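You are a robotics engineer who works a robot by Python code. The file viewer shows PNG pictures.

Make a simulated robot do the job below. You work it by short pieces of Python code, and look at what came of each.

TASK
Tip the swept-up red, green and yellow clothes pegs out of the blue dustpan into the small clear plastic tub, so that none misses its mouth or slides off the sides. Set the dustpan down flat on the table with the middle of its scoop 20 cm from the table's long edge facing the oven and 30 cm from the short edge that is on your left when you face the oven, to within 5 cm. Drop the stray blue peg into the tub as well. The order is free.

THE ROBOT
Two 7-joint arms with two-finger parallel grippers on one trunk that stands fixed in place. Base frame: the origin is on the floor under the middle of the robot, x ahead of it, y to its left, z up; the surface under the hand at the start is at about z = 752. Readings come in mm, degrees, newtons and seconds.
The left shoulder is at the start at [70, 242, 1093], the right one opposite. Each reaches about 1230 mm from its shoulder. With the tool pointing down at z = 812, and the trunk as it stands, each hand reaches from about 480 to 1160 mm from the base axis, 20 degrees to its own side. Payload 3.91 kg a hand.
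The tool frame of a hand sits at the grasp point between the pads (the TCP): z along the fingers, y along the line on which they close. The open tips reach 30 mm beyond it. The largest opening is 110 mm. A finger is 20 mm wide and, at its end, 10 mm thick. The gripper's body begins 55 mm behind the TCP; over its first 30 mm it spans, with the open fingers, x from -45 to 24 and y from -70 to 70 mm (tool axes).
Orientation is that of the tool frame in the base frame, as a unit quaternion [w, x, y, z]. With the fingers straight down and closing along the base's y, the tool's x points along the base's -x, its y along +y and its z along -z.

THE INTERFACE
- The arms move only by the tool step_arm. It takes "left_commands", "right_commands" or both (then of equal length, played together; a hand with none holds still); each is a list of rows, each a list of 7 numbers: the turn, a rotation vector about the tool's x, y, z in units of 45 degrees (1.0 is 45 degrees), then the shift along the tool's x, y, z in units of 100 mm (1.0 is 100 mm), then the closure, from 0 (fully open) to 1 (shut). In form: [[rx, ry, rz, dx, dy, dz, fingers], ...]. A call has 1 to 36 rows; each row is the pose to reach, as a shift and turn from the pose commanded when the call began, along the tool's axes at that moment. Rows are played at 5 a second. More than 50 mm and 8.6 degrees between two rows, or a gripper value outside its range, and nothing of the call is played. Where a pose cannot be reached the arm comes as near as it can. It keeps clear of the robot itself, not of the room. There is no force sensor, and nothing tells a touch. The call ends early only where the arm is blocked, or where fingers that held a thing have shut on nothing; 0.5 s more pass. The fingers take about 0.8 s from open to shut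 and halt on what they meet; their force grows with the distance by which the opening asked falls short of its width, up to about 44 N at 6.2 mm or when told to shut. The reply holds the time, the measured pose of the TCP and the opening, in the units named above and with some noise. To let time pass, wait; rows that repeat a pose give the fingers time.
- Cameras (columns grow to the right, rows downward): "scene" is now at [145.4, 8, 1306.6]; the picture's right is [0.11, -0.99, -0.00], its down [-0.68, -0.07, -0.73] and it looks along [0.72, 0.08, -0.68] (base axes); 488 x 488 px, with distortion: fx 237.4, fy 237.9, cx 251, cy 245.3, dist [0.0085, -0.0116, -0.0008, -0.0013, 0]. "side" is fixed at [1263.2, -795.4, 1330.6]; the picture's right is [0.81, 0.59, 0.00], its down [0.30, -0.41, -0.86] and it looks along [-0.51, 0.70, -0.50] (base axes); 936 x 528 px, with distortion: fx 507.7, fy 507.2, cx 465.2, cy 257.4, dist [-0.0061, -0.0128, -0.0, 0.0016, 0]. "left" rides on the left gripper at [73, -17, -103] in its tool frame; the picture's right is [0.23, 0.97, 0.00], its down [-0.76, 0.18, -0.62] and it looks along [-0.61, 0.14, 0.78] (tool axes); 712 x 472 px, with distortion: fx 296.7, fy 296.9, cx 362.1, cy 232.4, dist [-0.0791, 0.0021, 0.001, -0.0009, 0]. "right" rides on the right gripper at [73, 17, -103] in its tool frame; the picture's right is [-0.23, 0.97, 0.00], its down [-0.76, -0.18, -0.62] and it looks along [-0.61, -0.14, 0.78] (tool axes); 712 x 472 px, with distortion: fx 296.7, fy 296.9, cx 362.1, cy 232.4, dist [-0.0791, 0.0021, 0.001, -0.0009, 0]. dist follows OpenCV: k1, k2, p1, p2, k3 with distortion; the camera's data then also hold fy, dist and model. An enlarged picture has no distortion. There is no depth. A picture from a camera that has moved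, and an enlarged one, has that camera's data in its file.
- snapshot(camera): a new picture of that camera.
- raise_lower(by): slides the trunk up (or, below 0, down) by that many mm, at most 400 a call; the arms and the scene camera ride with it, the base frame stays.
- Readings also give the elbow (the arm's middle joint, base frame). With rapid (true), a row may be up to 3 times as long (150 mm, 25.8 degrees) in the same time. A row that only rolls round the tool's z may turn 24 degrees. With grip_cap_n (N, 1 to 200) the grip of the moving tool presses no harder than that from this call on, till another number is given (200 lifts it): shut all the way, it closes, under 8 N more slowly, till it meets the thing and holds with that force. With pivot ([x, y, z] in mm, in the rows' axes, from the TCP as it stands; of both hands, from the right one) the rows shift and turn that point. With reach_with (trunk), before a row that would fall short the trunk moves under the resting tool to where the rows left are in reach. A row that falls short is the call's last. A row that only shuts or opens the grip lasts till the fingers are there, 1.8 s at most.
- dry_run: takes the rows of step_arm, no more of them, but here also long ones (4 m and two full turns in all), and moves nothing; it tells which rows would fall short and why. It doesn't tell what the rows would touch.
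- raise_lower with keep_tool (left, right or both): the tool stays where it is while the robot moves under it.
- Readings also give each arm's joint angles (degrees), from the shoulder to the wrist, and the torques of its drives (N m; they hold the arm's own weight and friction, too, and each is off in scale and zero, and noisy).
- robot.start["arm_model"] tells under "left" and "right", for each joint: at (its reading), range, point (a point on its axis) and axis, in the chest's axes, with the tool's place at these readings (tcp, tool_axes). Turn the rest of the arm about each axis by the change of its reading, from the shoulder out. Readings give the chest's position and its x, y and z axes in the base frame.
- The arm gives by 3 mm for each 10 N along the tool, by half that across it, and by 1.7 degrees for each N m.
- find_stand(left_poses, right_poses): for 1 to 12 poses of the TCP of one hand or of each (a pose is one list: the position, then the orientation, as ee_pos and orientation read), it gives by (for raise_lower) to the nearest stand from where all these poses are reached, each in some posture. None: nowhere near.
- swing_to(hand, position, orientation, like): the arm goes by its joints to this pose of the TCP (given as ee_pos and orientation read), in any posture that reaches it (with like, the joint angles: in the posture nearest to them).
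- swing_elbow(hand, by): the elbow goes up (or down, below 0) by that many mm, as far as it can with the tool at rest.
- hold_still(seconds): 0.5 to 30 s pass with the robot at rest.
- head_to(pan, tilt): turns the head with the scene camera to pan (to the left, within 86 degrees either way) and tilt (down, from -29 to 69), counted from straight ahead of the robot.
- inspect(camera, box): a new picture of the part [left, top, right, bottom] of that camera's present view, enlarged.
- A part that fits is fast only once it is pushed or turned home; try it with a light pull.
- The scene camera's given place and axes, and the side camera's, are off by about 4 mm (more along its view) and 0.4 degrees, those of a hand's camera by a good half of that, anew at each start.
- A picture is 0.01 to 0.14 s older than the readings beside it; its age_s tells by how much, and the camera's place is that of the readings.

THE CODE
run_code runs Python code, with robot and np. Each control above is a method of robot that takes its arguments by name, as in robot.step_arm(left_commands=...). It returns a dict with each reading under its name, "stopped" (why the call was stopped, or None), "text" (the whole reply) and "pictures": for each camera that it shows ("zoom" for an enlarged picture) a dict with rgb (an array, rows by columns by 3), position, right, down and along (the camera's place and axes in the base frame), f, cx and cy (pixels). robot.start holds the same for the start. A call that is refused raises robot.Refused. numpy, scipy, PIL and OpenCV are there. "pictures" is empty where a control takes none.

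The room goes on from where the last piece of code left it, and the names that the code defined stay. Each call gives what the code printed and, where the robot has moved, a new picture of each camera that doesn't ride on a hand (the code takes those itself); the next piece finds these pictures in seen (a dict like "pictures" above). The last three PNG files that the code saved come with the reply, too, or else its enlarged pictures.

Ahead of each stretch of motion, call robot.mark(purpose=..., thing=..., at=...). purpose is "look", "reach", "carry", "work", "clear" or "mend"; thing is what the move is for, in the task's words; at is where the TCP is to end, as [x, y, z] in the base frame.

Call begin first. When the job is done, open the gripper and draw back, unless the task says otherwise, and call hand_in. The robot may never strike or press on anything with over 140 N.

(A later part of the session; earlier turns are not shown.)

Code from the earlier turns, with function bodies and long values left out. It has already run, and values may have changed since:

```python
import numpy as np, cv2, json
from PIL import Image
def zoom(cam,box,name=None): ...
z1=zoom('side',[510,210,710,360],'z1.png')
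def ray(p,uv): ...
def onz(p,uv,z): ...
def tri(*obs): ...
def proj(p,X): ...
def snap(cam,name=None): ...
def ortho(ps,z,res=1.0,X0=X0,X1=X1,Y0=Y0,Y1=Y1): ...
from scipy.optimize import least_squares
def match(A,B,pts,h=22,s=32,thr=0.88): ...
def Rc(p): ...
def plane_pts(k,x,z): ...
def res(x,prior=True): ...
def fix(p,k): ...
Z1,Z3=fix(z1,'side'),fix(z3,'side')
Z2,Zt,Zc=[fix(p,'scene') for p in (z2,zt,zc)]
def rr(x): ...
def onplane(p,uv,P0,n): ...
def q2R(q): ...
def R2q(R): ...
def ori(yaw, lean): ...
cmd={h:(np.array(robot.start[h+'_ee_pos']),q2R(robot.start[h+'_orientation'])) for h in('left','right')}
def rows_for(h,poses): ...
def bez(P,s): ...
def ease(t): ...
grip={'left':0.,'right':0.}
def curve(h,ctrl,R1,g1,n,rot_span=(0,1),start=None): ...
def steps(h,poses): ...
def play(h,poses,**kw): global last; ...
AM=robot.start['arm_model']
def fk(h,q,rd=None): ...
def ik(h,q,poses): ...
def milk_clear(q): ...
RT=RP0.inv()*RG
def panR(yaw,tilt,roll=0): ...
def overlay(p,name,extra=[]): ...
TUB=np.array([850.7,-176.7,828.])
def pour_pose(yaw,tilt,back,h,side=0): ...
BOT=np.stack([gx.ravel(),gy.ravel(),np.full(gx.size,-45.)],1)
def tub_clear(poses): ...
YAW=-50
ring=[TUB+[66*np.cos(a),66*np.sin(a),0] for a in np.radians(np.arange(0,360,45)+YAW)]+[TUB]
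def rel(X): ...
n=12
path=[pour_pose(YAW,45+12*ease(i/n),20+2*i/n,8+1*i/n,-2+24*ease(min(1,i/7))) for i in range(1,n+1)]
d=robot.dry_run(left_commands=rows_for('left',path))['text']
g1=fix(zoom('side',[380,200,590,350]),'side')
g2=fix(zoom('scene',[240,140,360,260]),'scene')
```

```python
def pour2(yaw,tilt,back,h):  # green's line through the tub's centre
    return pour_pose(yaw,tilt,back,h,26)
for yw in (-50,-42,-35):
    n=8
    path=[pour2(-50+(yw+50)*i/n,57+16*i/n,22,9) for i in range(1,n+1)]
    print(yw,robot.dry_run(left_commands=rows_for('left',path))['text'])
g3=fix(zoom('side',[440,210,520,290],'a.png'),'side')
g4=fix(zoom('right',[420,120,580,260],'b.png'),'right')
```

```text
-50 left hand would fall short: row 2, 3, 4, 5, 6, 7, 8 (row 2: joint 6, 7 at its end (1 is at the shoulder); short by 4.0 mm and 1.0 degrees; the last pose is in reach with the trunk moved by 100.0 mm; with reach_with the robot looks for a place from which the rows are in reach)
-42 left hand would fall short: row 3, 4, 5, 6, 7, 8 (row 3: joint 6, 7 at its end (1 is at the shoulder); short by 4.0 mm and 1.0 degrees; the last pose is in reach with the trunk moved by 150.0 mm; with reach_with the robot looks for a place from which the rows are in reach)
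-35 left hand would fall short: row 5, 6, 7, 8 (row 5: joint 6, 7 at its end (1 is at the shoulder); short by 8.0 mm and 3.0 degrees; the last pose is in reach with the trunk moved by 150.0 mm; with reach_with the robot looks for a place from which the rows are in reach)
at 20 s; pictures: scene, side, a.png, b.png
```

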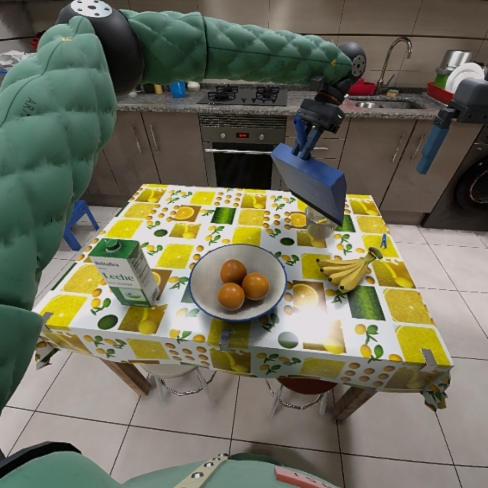

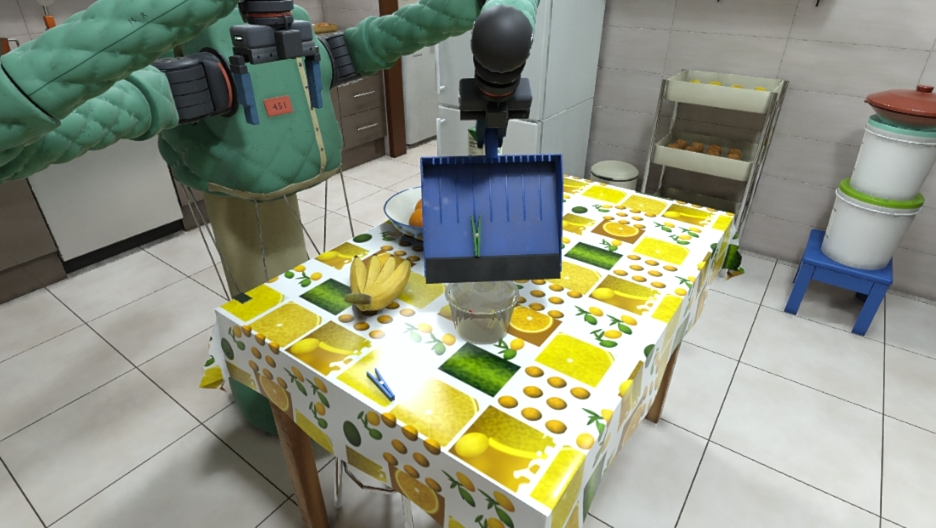

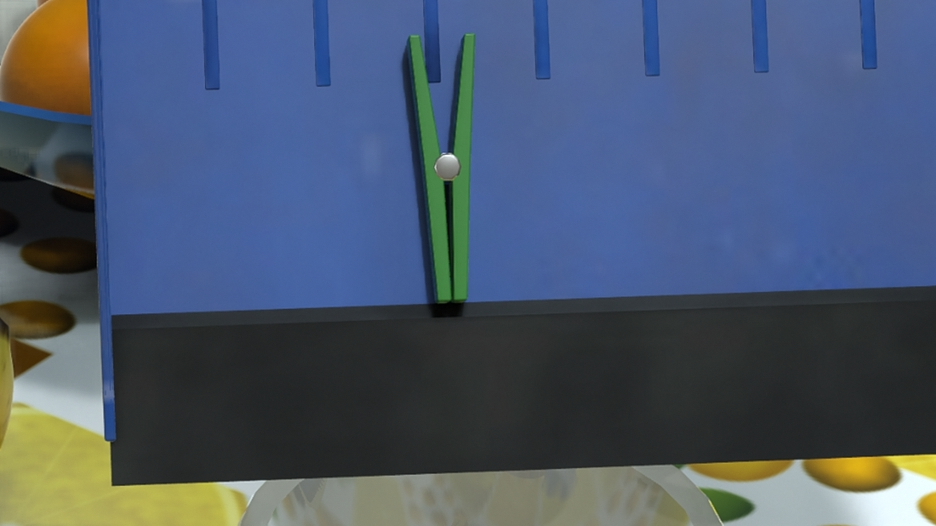

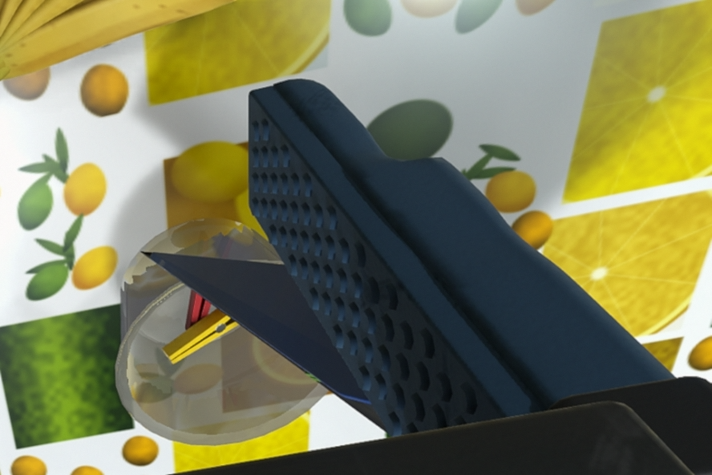

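```python
for yw,tl in ((-40,65),(-35,66),(-35,68),(-30,68),(-25,70)):
    n=8
    path=[pour2(-50+(yw+50)*i/n,57+(tl-57)*i/n,22,10) for i in range(1,n+1)]
    print(yw,tl,robot.dry_run(left_commands=rows_for('left',path))['text'])
```

```text
-40 65 every row is in reach
-35 66 every row is in reach
-35 68 every row is in reach
-30 68 every row is in reach
-25 70 every row is in reach
at 20 s; pictures: scene, side
```

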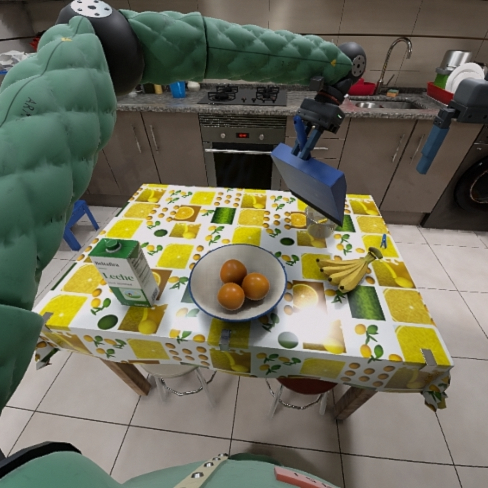

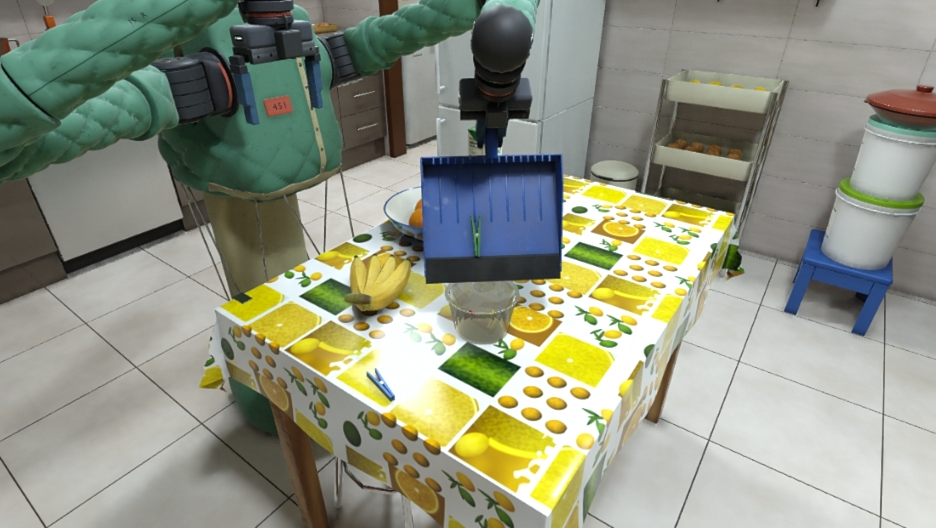

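```python
n=14
path=[(lambda s:pour_pose(-50+18*s,57+11*s,22+2*s,9+2*min(1,3*s),22+5*s))(ease(i/n)) for i in range(1,n+1)]
d=robot.dry_run(left_commands=rows_for('left',path))['text'];print(d)
assert d.startswith('every row')
robot.mark(purpose='work',thing='green clothes peg',at=path[-1][0].tolist())
r=play('left',path)
g1=fix(zoom('side',[380,200,590,350]),'side');overlay(g1,'a.png',ring)
g2=fix(zoom('scene',[240,140,360,260]),'scene');overlay(g2,'b.png',ring)
```

```text
every row is in reach
stopped None t 23.7 {'left_ee_pos': [798.4, -112.3, 1094.3], 'left_orientation': [-0.353, 0.256, 0.894, 0.104], 'left_gripper_width': 21.6, 'left_joint angles': [123.8, -8.4, -137.9, 60.0, -23.8, 114.0, -168.6], 'left_joint torques': [75.03, 8.8, 4.52, -16.68, 0.71, 2.09, 0.41], 'left_elbow': [523.9, 139.8, 1364.1], "left joints allow a turn about the tool's z of": [0.0, -340.0], 'chest position': [12.0, -5.2, 1092.7]} cmd [ 798.501 -111.655 1094.069] rot err [ 0.349 -0.006 -0.076]
at 24 s; pictures: scene, side, a.png, b.png
```

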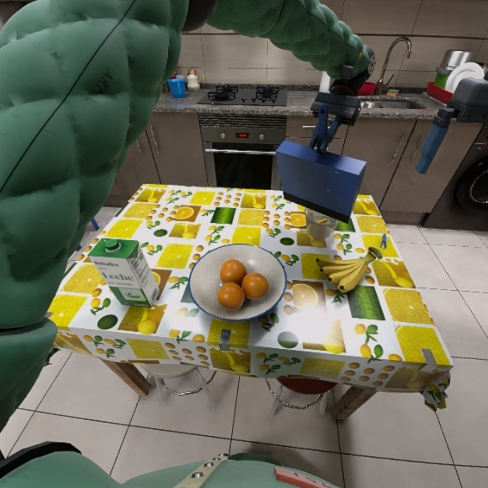

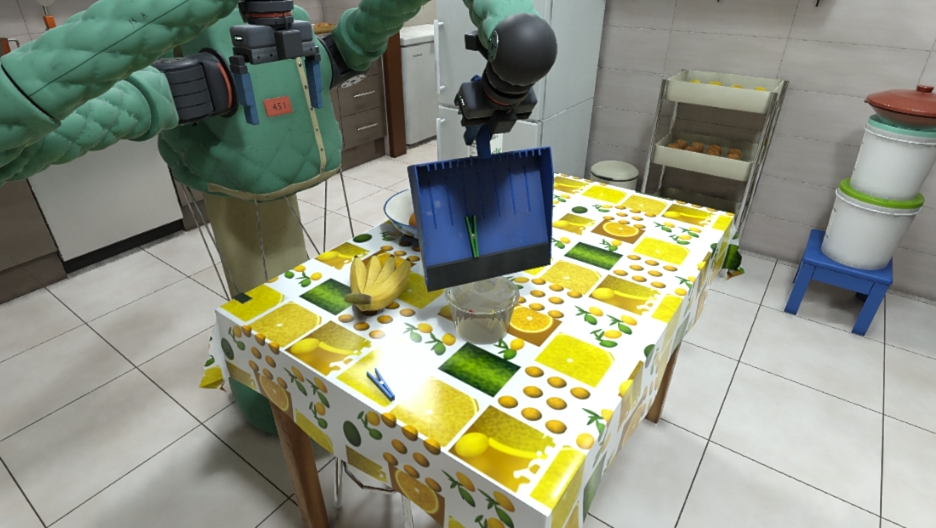

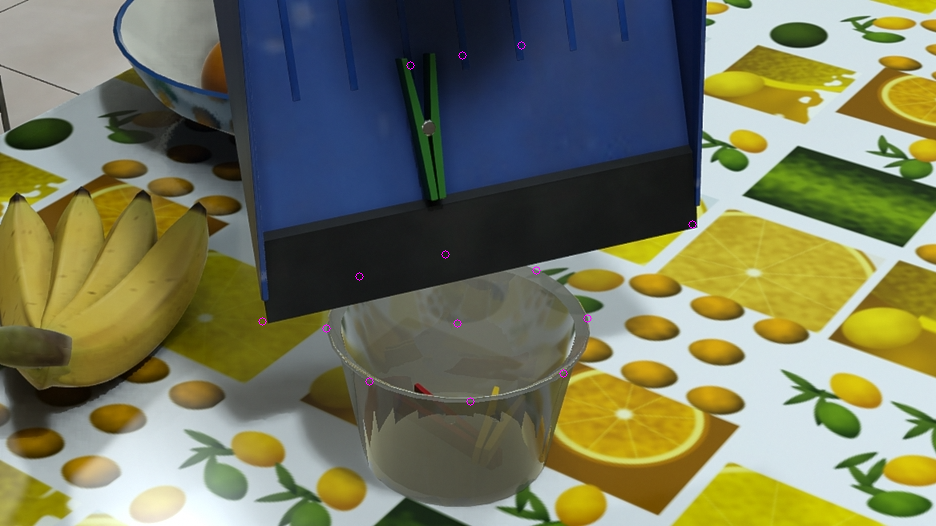

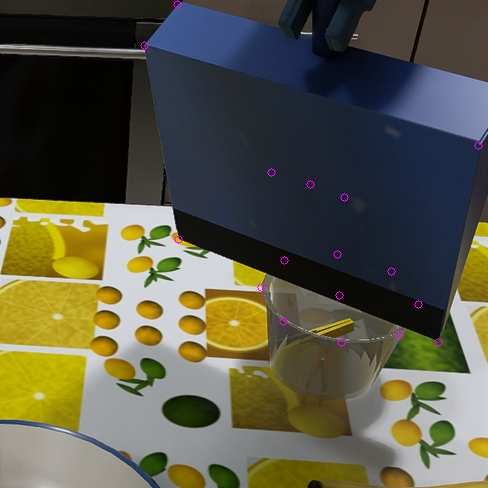

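```python
for yw in (-32,-45,-60):
  for tl in (86,92):
    pz=pour_pose(yw,tl,38,11,27)
    print(yw,tl,robot.dry_run(left_commands=rows_for('left',[pz]))['text'])
    print('   ',robot.find_stand(left_poses=[pz[0].tolist()+R2q(pz[1])])['text'])
# joint-limited IK along the way for several trunk heights
lim=np.array(AM['left']['range'])
def ikb(q,pose,dz):
    off=np.array(last['left_ee_pos'])-fk('left',last['left_joint angles'])[0][-1]
    def f(x):
        pts,ax,R=fk('left',x)
        m=np.minimum(x-lim[:,0],lim[:,1]-x)
        return np.r_[pose[0]-off-pts[-1]-[0,0,dz],(pose[1]*R.inv()).as_rotvec()*300,(x-q)*0.01,np.maximum(0,15-m)*0.05]
    s=least_squares(f,np.clip(q,lim[:,0]+.01,lim[:,1]-.01),bounds=(lim[:,0],lim[:,1]));return s.x,np.linalg.norm(s.fun[:6])
for dz in (150,250,350):
    q=np.array(last['left_joint angles']);q,e=ikb(q,cmd['left'],dz);print(dz,q.round(),round(e,1))
    for yw in (-32,-45):
        q2=q
        for s_ in (.33,.66,1): q2,e=ikb(q2,pour_pose(-32+(yw+32)*s_,68+22*s_,38,11,27),dz)
        print('   ',yw,q2.round(),round(e,1),fk('left',q2)[0][3]+[0,0,dz])
```

```text
-32 86 left hand would fall short: row 1 (row 1: joint 6, 7 at its end (1 is at the shoulder); short by 65.0 mm and 17.0 degrees; no clear posture reaches the last pose from here; with reach_with the robot looks for a place from which the rows are in reach)
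    by: None
-32 92 left hand would fall short: row 1 (row 1: joint 6, 7 at its end (1 is at the shoulder); short by 91.0 mm and 23.0 degrees; no clear posture reaches the last pose from here; with reach_with the robot looks for a place from which the rows are in reach)
    by: None
-45 86 left hand would fall short: row 1 (row 1: joint 6, 7 at its end (1 is at the shoulder); short by 72.0 mm and 22.0 degrees; no clear posture reaches the last pose from here; with reach_with the robot looks for a place from which the rows are in reach)
    by: None
-45 92 left hand would fall short: row 1 (row 1: joint 6, 7 at its end (1 is at the shoulder); short by 98.0 mm and 26.0 degrees; no clear posture reaches the last pose from here; with reach_with the robot looks for a place from which the rows are in reach)
    by: None
-60 86 left hand would fall short: row 1 (row 1: joint 6, 7 at its end (1 is at the shoulder); short by 79.0 mm and 32.0 degrees; no clear posture reaches the last pose from here; it does with the tool turned by [-13.0, -19.0, -19.0] degrees about the base axes; with reach_with the robot looks for a place from which the rows are in reach)
    by: None
-60 92 left hand would fall short: row 1 (row 1: joint 6, 7 at its end (1 is at the shoulder); short by 103.0 mm and 35.0 degrees; no clear posture reaches the last pose from here; with reach_with the robot looks for a place from which the rows are in reach)
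    by: None
150 [ 112.   -5. -132.   63.  -34.  107. -163.] 0.0
    -32 [ 110.  -16. -147.   49.  -21.  115. -172.] 94.6 [ 566.282   70.642 1390.811]
    -45 [ 110.  -15. -141.   52.  -34.  115. -172.] 110.0 [ 566.295   71.512 1391.757]
250 [ 104.   -6. -132.   61.  -39.  103. -162.] 0.0
    -32 [ 101.  -17. -147.   44.  -26.  115. -172.] 81.9 [ 580.136   61.987 1412.129]
    -45 [ 101.  -16. -141.   47.  -39.  115. -172.] 97.6 [ 579.942   62.866 1415.769]
350 [  96.   -6. -130.   57.  -45.  101. -162.] 0.0
    -32 [  92.  -18. -147.   36.  -30.  115. -172.] 77.4 [ 580.769   51.825 1427.891]
    -45 [  92.  -17. -139.   41.  -45.  115. -172.] 94.0 [ 582.585   56.417 1433.897]
at 24 s; pictures: scene, side
```

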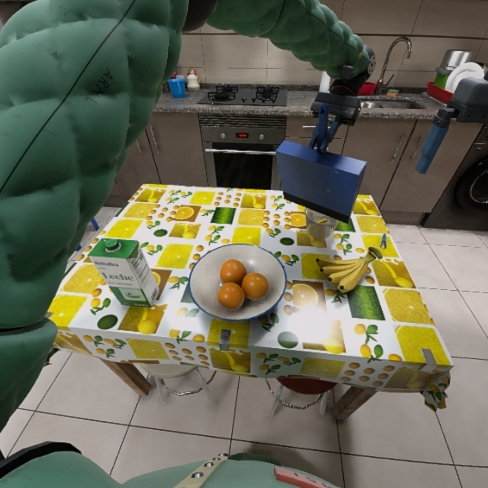

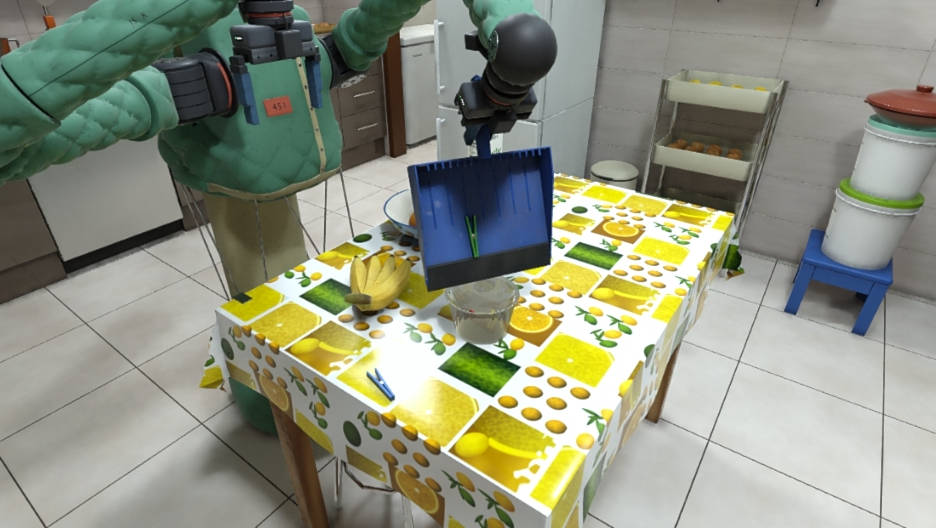

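```python
for yw in (-10,5,20,35,50):
    n=12
    path=[(lambda s:pour_pose(-32+(yw+32)*s,68+20*s,24+13*min(1,1.5*s),11,27))(i/n) for i in range(1,n+1)]
    print(yw,robot.dry_run(left_commands=rows_for('left',path))['text'])
    for dz in (0,200):
        q,e=ikb(np.array(last['left_joint angles']),cmd['left'],dz);es=[]
        for pz in path: q,e=ikb(q,pz,dz);es.append(round(e))
        print('    ',dz,q.round(),es,fk('left',q)[0][[3,5]].round().tolist())
```

```text
-10 left hand would fall short: row 2, 3, 4, 5, 6, 7, 8, 9, 10, 11, 12 (row 2: joint 3, 6, 7 at its end (1 is at the shoulder); short by 7.0 mm and 3.0 degrees; no clear posture reaches the last pose from here; with reach_with the robot looks for a place from which the rows are in reach)
     0 [ 118.   -8. -141.   53.   -0.  115. -146.] [0, 9, 18, 27, 35, 43, 51, 58, 66, 73, 79, 85] [[554.0, 138.0, 1321.0], [951.0, -142.0, 1200.0]]
     200 [ 104.  -13. -147.   45.   -5.  115. -152.] [0, 0, 0, 0, 0, 0, 8, 16, 24, 32, 40, 47] [[587.0, 98.0, 1189.0], [975.0, -158.0, 1005.0]]
5 left hand would fall short: row 2, 3, 4, 5, 6, 7, 8, 9, 10, 11, 12 (row 2: joint 3, 6, 7 at its end (1 is at the shoulder); short by 7.0 mm and 4.0 degrees; no clear posture reaches the last pose from here; it does with the tool turned by [-14.0, -1.0, 27.0] degrees about the base axes; with reach_with the robot looks for a place from which the rows are in reach)
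     0 [ 112.   -3. -127.   50.   -0.  115. -125.] [0, 7, 15, 22, 28, 33, 37, 40, 42, 43, 43, 41] [[581.0, 183.0, 1272.0], [975.0, -116.0, 1194.0]]
     200 [ 100.   -9. -141.   41.   -0.  115. -138.] [0, 0, 0, 0, 0, 0, 0, 0, 5, 8, 11, 13] [[598.0, 125.0, 1160.0], [996.0, -129.0, 995.0]]
20 left hand would fall short: row 2, 3, 4, 5, 6, 7, 8, 9, 10, 11, 12 (row 2: joint 3, 6 at its end (1 is at the shoulder); short by 7.0 mm and 4.0 degrees; another posture of the arm reaches the last pose; with reach_with the robot looks for a place from which the rows are in reach)
     0 [ 109.   -0. -122.   48.    2.  112. -113.] [0, 5, 11, 15, 18, 19, 18, 15, 11, 5, 0, 0] [[590.0, 202.0, 1250.0], [990.0, -93.0, 1192.0]]
     200 [ 100.   -3. -132.   48.    0.  104. -125.] [0, 0, 0, 0, 0, 0, 0, 0, 0, 0, 0, 0] [[607.0, 182.0, 1160.0], [990.0, -93.0, 992.0]]
35 left hand would fall short: row 2, 3, 4, 5, 6 (row 2: joint 3, 6 at its end (1 is at the shoulder); short by 5.0 mm and 3.0 degrees; another posture of the arm reaches the last pose; with reach_with the robot looks for a place from which the rows are in reach)
     0 [ 113.    4. -126.   58.    9.   95. -108.] [0, 3, 6, 8, 6, 2, 0, 0, 0, 0, 0, 0] [[578.0, 247.0, 1288.0], [964.0, -58.0, 1192.0]]
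     200 [ 102.    3. -130.   58.    5.   88. -118.] [0, 0, 0, 0, 0, 0, 0, 0, 0, 0, 0, 0] [[606.0, 235.0, 1185.0], [964.0, -58.0, 992.0]]
50 every row is in reach
     0 [ 118.    7. -131.   68.   17.   79. -105.] [0, 0, 1, 0, 0, 0, 0, 0, 0, 0, 0, 0] [[560.0, 280.0, 1327.0], [929.0, -30.0, 1192.0]]
     200 [ 104.    8. -130.   68.    9.   72. -112.] [0, 0, 0, 0, 0, 0, 0, 0, 0, 0, 0, 0] [[601.0, 282.0, 1206.0], [929.0, -30.0, 992.0]]
at 24 s; pictures: scene, side
```

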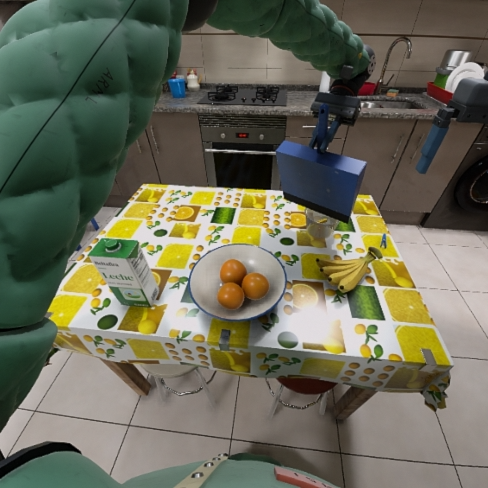

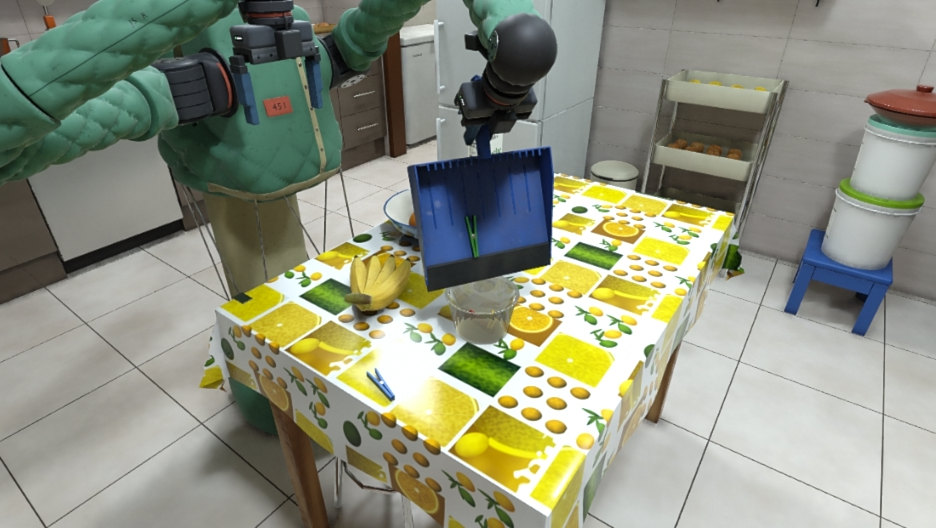

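```python
for nme,a,b in [('lipR',(268,321),(440,338)),('lipL',(697,224),(177,235))]:
    X,e=tri((g1,a),(g2,b));print(nme,X,e,panR(-32,0).inv().apply(X-TUB))
def topple(yw,tl,pw,n=22): return [(lambda s:pour_pose(-32+(yw+32)*s,68+(tl-68)*s**pw,24+18*min(1,1.6*s),11-1*s,27+1*s))(ease(i/n)) for i in range(1,n+1)]
for yw,tl,pw in ((15,87,2),(20,87,2),(20,88,2.5),(25,88,2),(30,88,2)):
    print(yw,tl,pw,robot.dry_run(left_commands=rows_for('left',topple(yw,tl,pw)))['text'])
```

```text
lipR [ 783.9 -245.1  839.5] [0.8, 0.8] [-20.403 -93.405  11.5  ]
lipL [912.2 -37.5 840.7] [0.7, 0.7] [-21.61  150.638  12.7  ]
15 87 2 left hand would fall short: row 16, 17, 18, 19, 20, 21, 22 (row 16: joint 6 at its end (1 is at the shoulder); short by 6.0 mm and 2.0 degrees; the last pose is in reach with the trunk moved by 50.0 mm; with reach_with the robot looks for a place from which the rows are in reach)
20 87 2 every row is in reach
20 88 2.5 every row is in reach
25 88 2 every row is in reach
30 88 2 every row is in reach
at 24 s; pictures: scene, side
```

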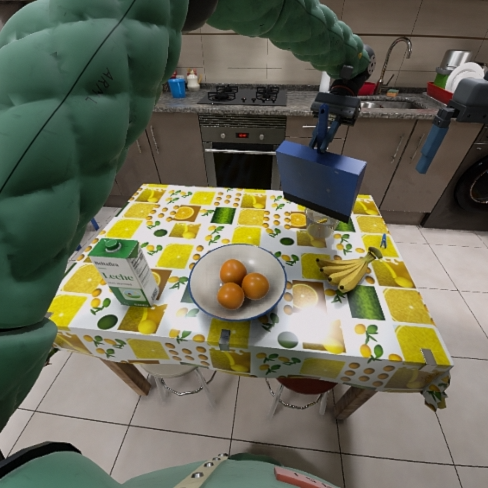

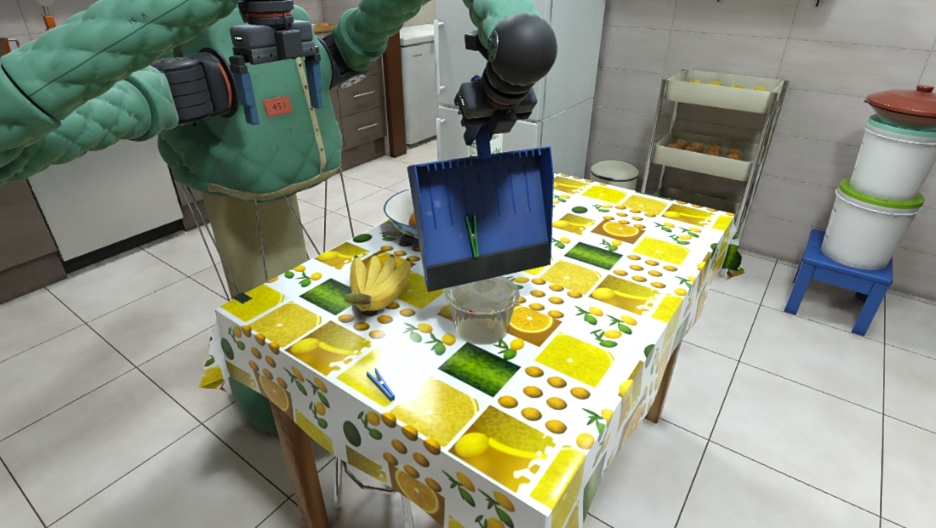

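```python
n=24
path=[(lambda s:pour_pose(-32+55*s,68+19*s**2,24+20*min(1,1.6*s),11-1*s,27+1*s))(ease(i/n)) for i in range(1,n+1)]
d=robot.dry_run(left_commands=rows_for('left',path))['text'];print(d,steps('left',path))
assert d.startswith('every row')
robot.mark(purpose='work',thing='green clothes peg',at=path[-1][0].tolist())
r=play('left',path)
g1=fix(zoom('side',[380,200,590,350]),'side');overlay(g1,'a.png',ring)
g2=fix(zoom('scene',[260,140,380,260]),'scene');overlay(g2,'b.png',ring)
L5=fix(snap('left','l.png'),'left')
```

```text
every row is in reach (np.float64(6.242245486888821), np.float64(3.654642675675564))
stopped None t 29.0 {'left_ee_pos': [828.1, -156.1, 1096.3], 'left_orientation': [-0.507, -0.171, 0.839, -0.101], 'left_gripper_width': 21.6, 'left_joint angles': [110.0, 1.8, -120.7, 53.0, 0.9, 106.0, -111.0], 'left_joint torques': [84.48, 1.43, 7.64, -10.62, 2.07, 1.26, 0.36], 'left_elbow': [585.0, 226.9, 1262.8], "left joints allow a turn about the tool's z of": [80.0, -290.0], 'chest position': [11.5, -4.5, 1092.1]} cmd [ 827.863 -155.432 1096.992] rot err [ 0.112  0.311 -0.095]
at 29 s; pictures: scene, side, a.png, b.png, l.png
```

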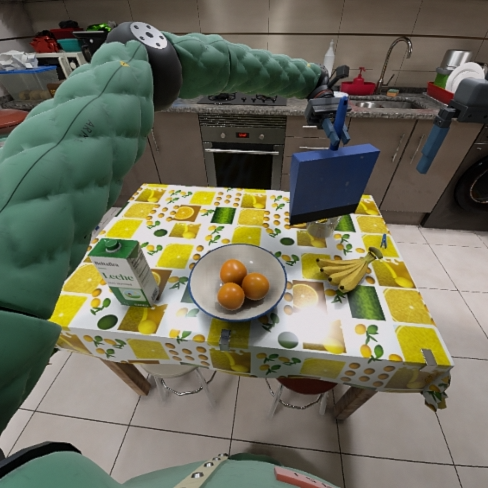

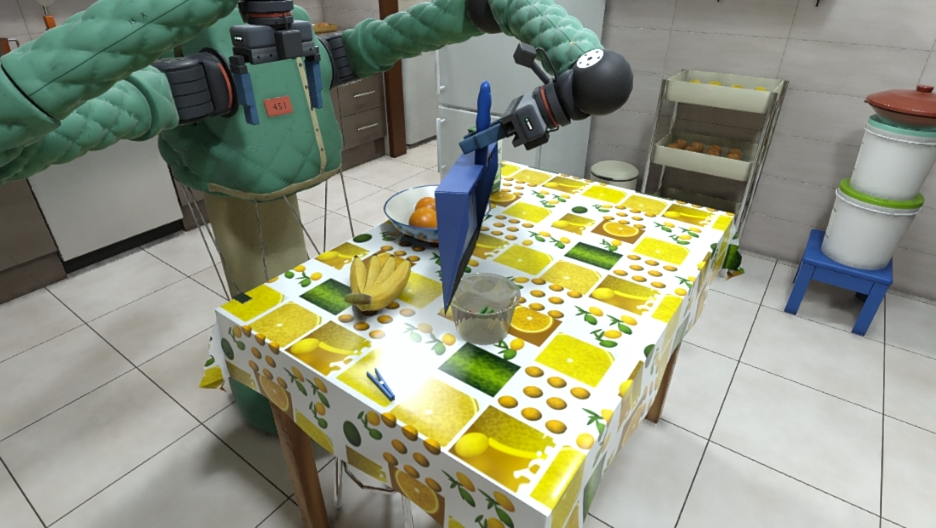

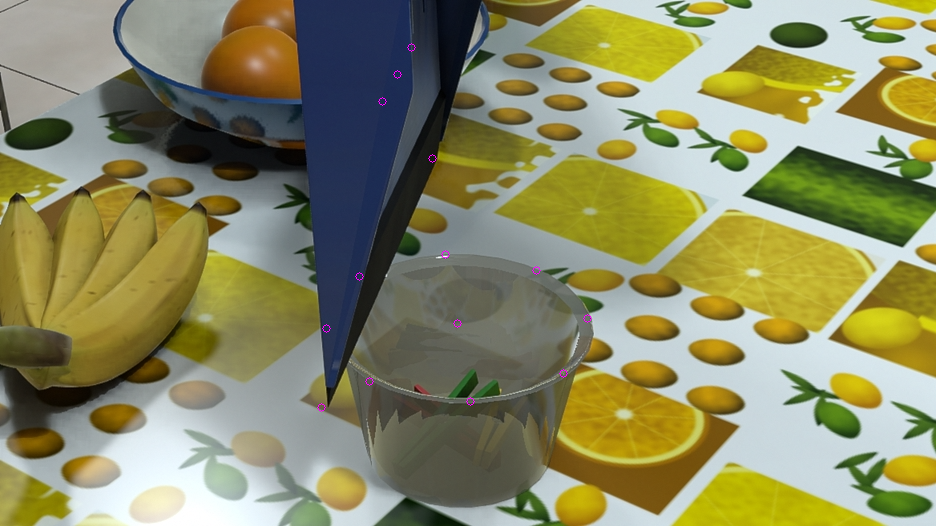

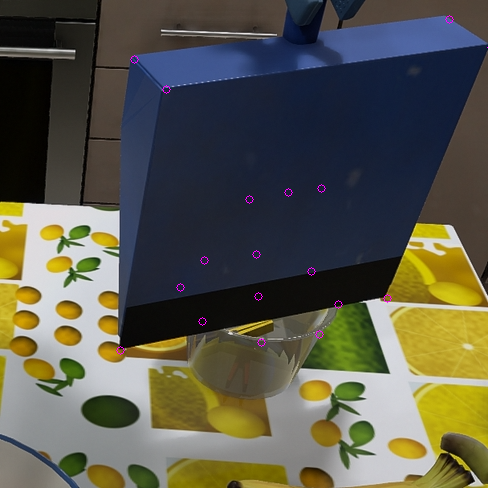

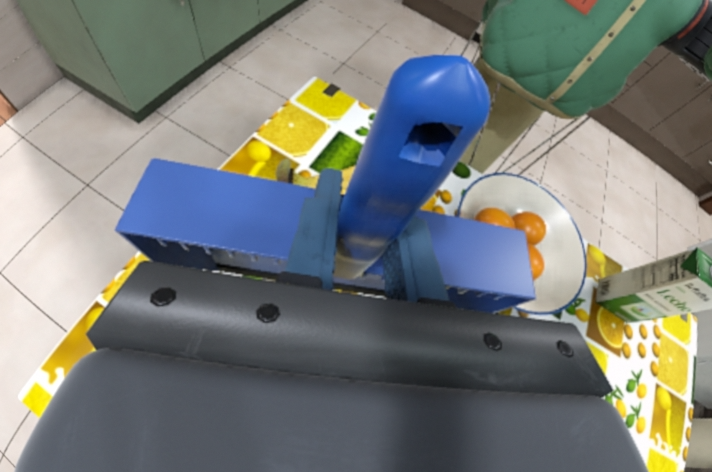

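```python
SY=-12
Rs=panR(SY,0)*RT;Ps=np.array([922,322,795.])-panR(SY,0).apply([150,0,0])
hov=Ps+[0,0,35]
path=curve('left',[cmd['left'][0]+[0,30,60],hov+[10,-40,170],hov],Rs,1.0,21,rot_span=(0.01,0.97))
qs=ik('left',last['left_joint angles'],path+[(Ps,Rs,1)])
print(steps('left',path),tub_clear(path),[milk_clear(q)[0] for q in qs],qs[-1])
print([round(float((p+(R*RT.inv()).apply(BOT))[:,2].min())) for p,R,g in path])
d=robot.dry_run(left_commands=rows_for('left',path))['text'];print(d)
assert d.startswith('every row') and min(tub_clear(path))>=10
robot.mark(purpose='carry',thing='blue dustpan',at=Ps.tolist())
r=play('left',path);print(milk_clear(r['left_joint angles']))
g1=fix(zoom('side',[480,140,720,280]),'side');overlay(g1,'a.png')
g2=fix(zoom('scene',[115,150,235,270]),'scene');overlay(g2,'b.png')
L6=fix(snap('left','l.png'),'left')
```

```text
(np.float64(55.98301205134593), np.float64(6.873831774443998)) [10, 12, 15, 18, 21, 24, 31, 46, 71, 102, 136, 170, 204, 235, 262, 283, 297, 306, 310, 313, 314] [[196, 296], [199, 300], [205, 307], [211, 316], [219, 325], [228, 336], [237, 346], [247, 353], [256, 352], [265, 343], [272, 326], [278, 301], [282, 271], [285, 238], [287, 205], [288, 173], [288, 144], [286, 121], [284, 104], [281, 98], [280, 96], [268, 79]] [ 126.985   46.826 -155.013  112.479 -104.236   30.771 -124.112]
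[838, 840, 841, 842, 843, 842, 841, 838, 835, 831, 826, 822, 818, 813, 810, 807, 804, 802, 798, 788, 785]
every row is in reach
Traceback (most recent call last):
  File "code27", line 12, in <module>
    r=play('left',path);print(milk_clear(r['left_joint angles']))
  File "code9", line 19, in play
    r=robot.step_arm(**{h+'_commands':rows_for(h,poses)},**kw);last=r
Refused: row 10 steps farther than a row can; nothing moved
at 29 s; pictures: scene, side
```

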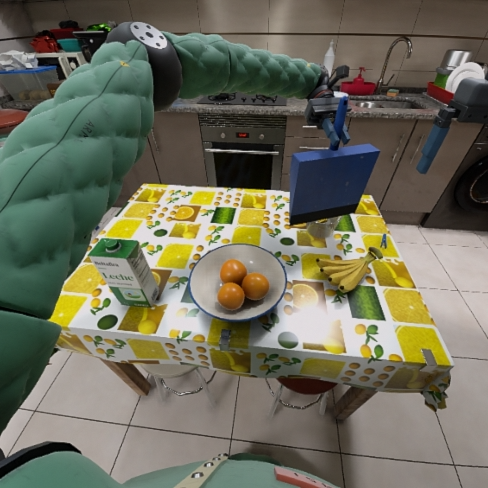

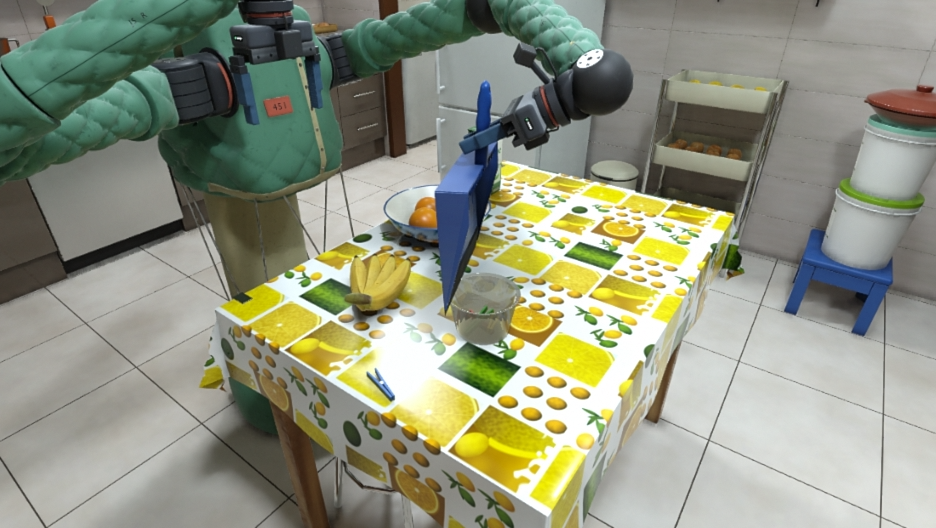

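```python
path=curve('left',[cmd['left'][0]+[0,30,90],hov+[10,-40,170],hov],Rs,1.0,26,rot_span=(0.01,0.97))
print(steps('left',path),tub_clear(path))
d=robot.dry_run(left_commands=rows_for('left',path))['text'];print(d)
assert d.startswith('every row') and min(tub_clear(path))>=10 and steps('left',path)[0]<50
robot.mark(purpose='carry',thing='blue dustpan',at=Ps.tolist())
r=play('left',path);print(milk_clear(r['left_joint angles']))
g1=fix(zoom('side',[480,140,720,280]),'side');overlay(g1,'a.png')
g2=fix(zoom('scene',[115,150,235,270]),'scene');overlay(g2,'b.png')
L6=fix(snap('left','l.png'),'left')
```

```text
(np.float64(46.00310678493879), np.float64(5.545181844025665)) [10, 13, 16, 21, 25, 29, 34, 39, 47, 58, 75, 99, 125, 151, 178, 204, 229, 251, 270, 286, 297, 304, 308, 311, 313, 314]
every row is in reach
stopped None t 35.2 {'left_ee_pos': [775.4, 352.9, 831.5], 'left_orientation': [0.212, 0.1, 0.972, -0.022], 'left_gripper_width': 21.6, 'left_joint angles': [109.7, 60.8, -124.2, 112.9, -106.6, 52.0, -133.7], 'left_joint torques': [53.76, -12.76, 14.12, 0.89, -0.12, -0.47, 0.29], 'left_elbow': [349.8, 700.4, 1172.5], "left joints allow a turn about the tool's z of": [40.0, -310.0], 'chest position': [9.1, -0.5, 1093.1]} cmd [775.278 353.187 830.   ] rot err [0.06  0.386 0.247]
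([251, 79], array([ 350.,  700., 1172.]), array([ 477.,  610., 1121.]), array([ 689.,  369., 1011.]))
at 35 s; pictures: scene, side, a.png, b.png, l.png
```

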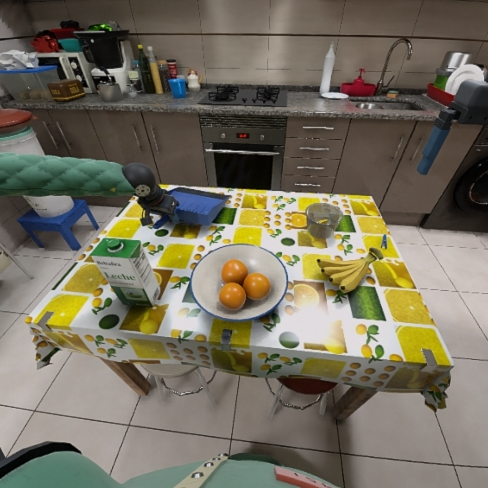

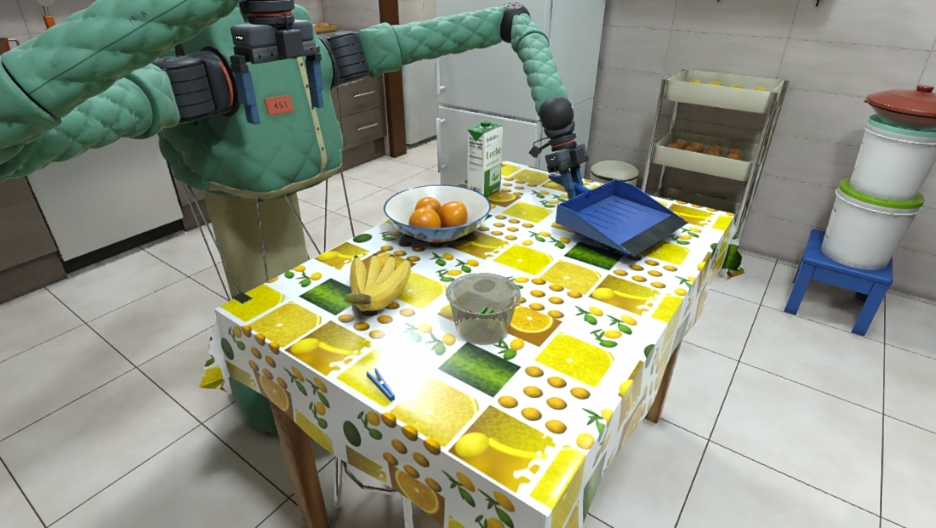

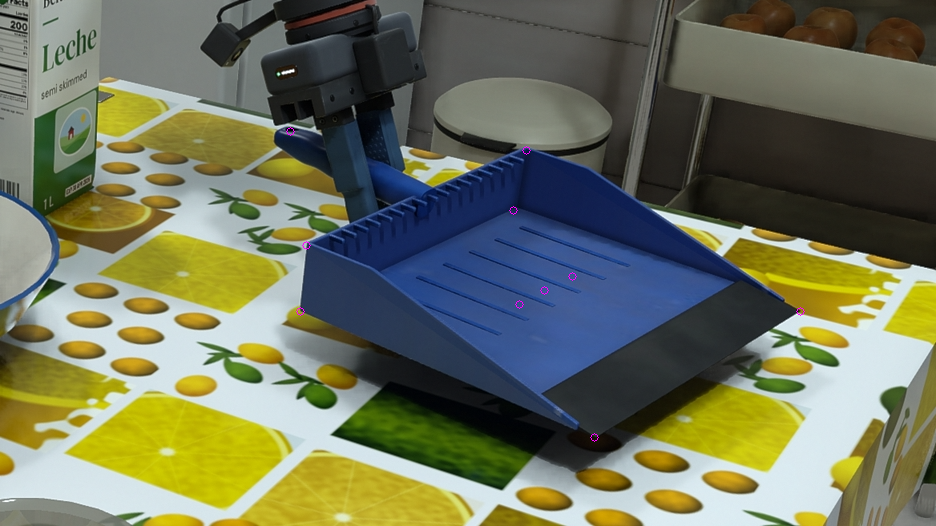

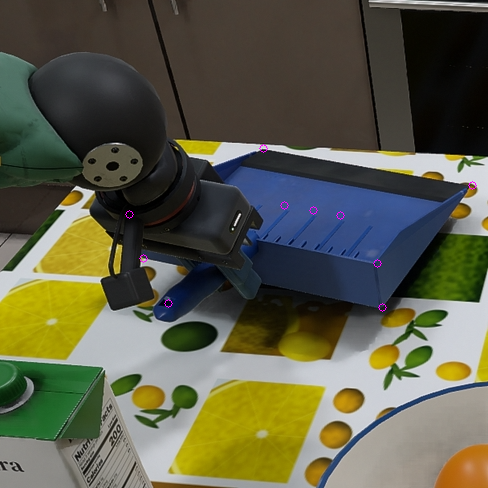

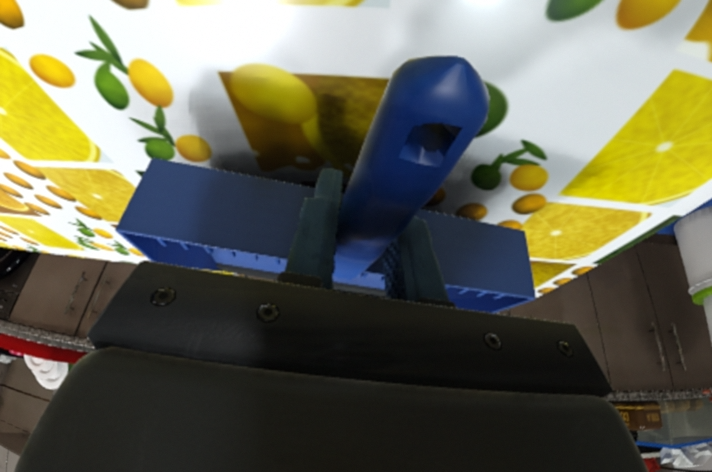

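```python
Pd=Ps+[0,0,-1.2]
r=play('left',curve('left',[Pd],Rs,1.0,5))
assert not r['stopped']
away=Pd+[-15,10,170]
robot.mark(purpose='clear',thing='blue dustpan',at=away.tolist())
grip['left']=0.45
path=[(Pd,Rs,0.45)]+curve('left',[Pd+[-8,2,70],away],Rs,0.0,8)
print(steps('left',path))
r=play('left',path)
g1=fix(zoom('side',[480,150,720,290],'a.png'),'side')
g2=fix(zoom('scene',[115,160,235,280],'b.png'),'scene')
g3=fix(zoom('right',[315,180,385,230],'c.png'),'right')
```

```text
stopped None t 36.7 {'left_ee_pos': [774.3, 354.3, 794.8], 'left_orientation': [0.217, 0.1, 0.971, -0.021], 'left_gripper_width': 21.6, 'left_joint angles': [106.4, 60.4, -124.4, 112.3, -110.6, 49.7, -131.5], 'left_joint torques': [53.96, -12.87, 13.29, 1.55, -0.13, -0.1, 0.27], 'left_elbow': [355.4, 696.4, 1159.4], "left joints allow a turn about the tool's z of": [40.0, -310.0], 'chest position': [9.0, -0.4, 1093.1]} cmd [775.278 353.187 793.8  ] rot err [ 0.11  -0.207  0.273]
(np.float64(32.400922752075026), np.float64(0.0))
stopped None t 39.4 {'left_ee_pos': [759.9, 362.7, 966.0], 'left_orientation': [0.218, 0.1, 0.971, -0.022], 'left_gripper_width': 107.8, 'left_joint angles': [119.5, 64.4, -120.1, 115.5, -96.8, 61.7, -139.4], 'left_joint torques': [46.29, -19.42, 13.23, -1.8, 0.38, 0.24, 0.18], 'left_elbow': [307.3, 715.6, 1206.2], "left joints allow a turn about the tool's z of": [30.0, -310.0], 'chest position': [8.7, -0.0, 1092.4]} cmd [760.278 363.187 963.8  ] rot err [-0.013 -0.306  0.251]
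at 39 s; pictures: scene, side, a.png, b.png, c.png
```

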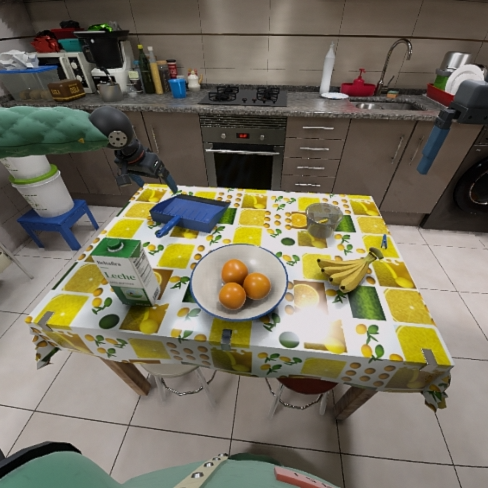

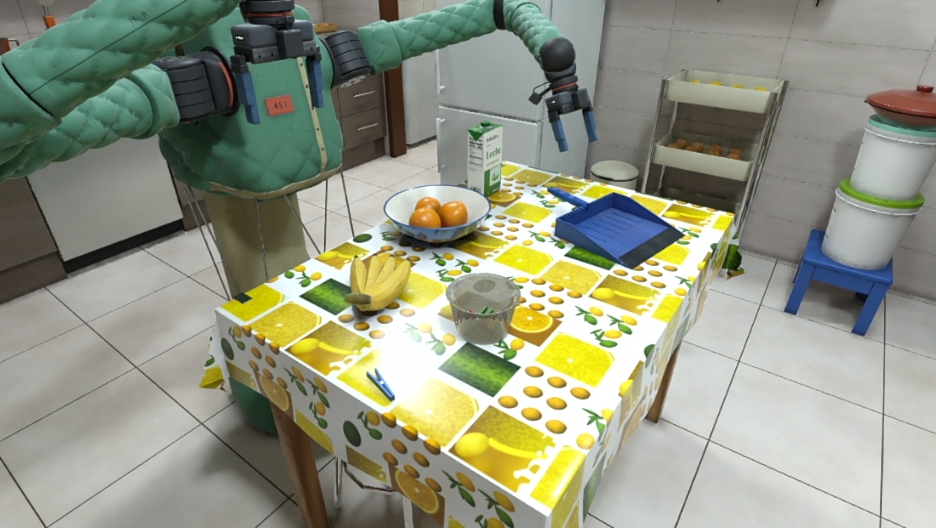

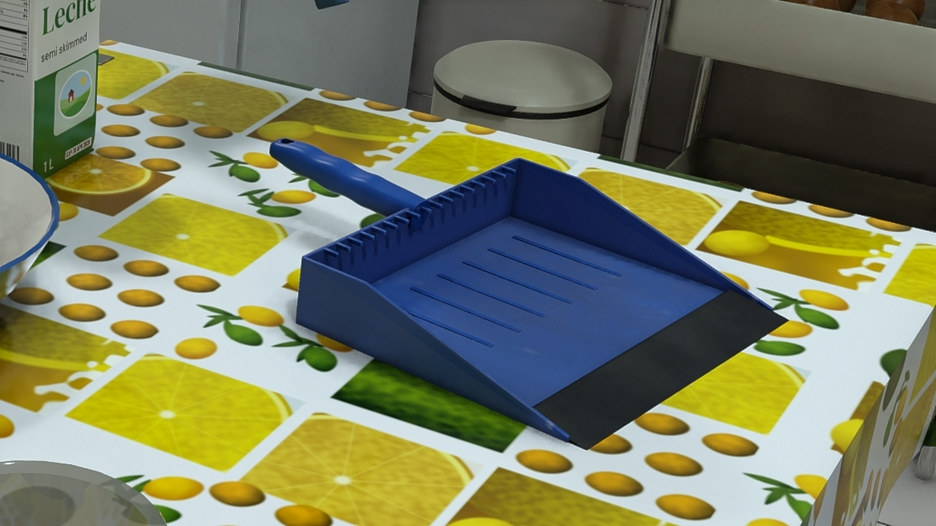

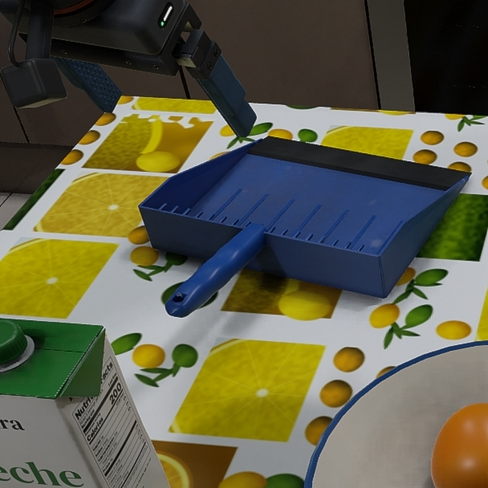

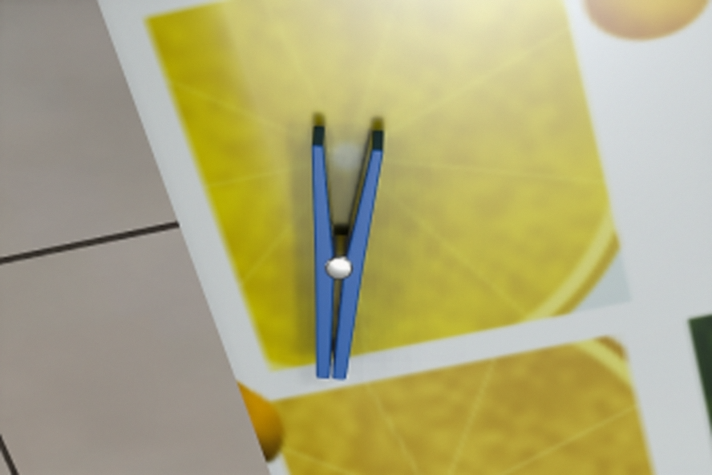

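```python
C=[tri((g1,a),(g2,b)) for a,b in [((303,257),(380,256)),((518,158),(139,206)),((788,320),(266,136)),((586,449),(472,173))]]
print(C,np.mean([c[0] for c in C],0))
print('spring',tri((Z3,(288,409)),(Zt,(398,299)),(g3,(338,268))),'nose',onz(g3,(331,378),759),'tails',onz(g3,(318,146),759),onz(g3,(377,151),759))
print('stem',tri((Z3,(215,150)),(Zt,(358,355))))
PG=np.array([808.5,-393.,784.]);RB=ori(-18.5,0)
preB=PG+[0,0,50]
path=curve('right',[preB+[-10,3,130],preB],RB,0.62,15)
print(steps('right',path))
d=robot.dry_run(right_commands=rows_for('right',path))['text'];print(d)
assert d.startswith('every row') and steps('right',path)[0]<50
robot.mark(purpose='reach',thing='stray blue peg',at=PG.tolist())
r=play('right',path)
R1=fix(snap('right','r.png'),'right')
h1=fix(zoom('right',[270,40,450,220],'b.png'),'right')
h2=fix(zoom('side',[320,310,450,410],'a.png'),'side')
```

```text
[(array([792. , 226.1, 797.5]), [0.7, 0.7]), (array([841.4, 464.1, 797.4]), [0.2, 0.2]), (array([1051.2,  422.5,  749.3]), [0.3, 0.3]), (array([1002.1,  183.1,  750.2]), [0.5, 0.5])] [921.675 323.95  773.6  ]
spring (array([ 810.4, -394.3,  759.9]), [0.2, 0.8, 0.8]) nose [ 845.863 -405.576  759.   ] tails [ 775.324 -389.758  759.   ] [ 780.158 -375.79   759.   ]
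stem (array([ 677.6, -308.8,  818. ]), [0.7, 0.7])
(np.float64(45.562133657965), np.float64(1.8472943877098738))
every row is in reach
stopped None t 43.5 {'right_ee_pos': [806.2, -392.8, 836.1], 'right_orientation': [0.0, 0.159, 0.987, 0.001], 'right_gripper_width': 41.9, 'right_joint angles': [79.4, 57.5, -81.9, 97.1, 84.0, -89.4, 57.4], 'right_joint torques': [32.71, 4.61, 14.46, 0.66, -0.06, -0.01, 0.17], 'right_elbow': [389.9, -680.9, 1040.1], "right joints allow a turn about the tool's z of": [110.0, -230.0], 'chest position': [9.7, -0.5, 1092.7]} cmd [ 808.5 -393.   834. ] rot err [ 0.113 -0.018  0.197]
at 43 s; pictures: scene, side, r.png, b.png, a.png
```

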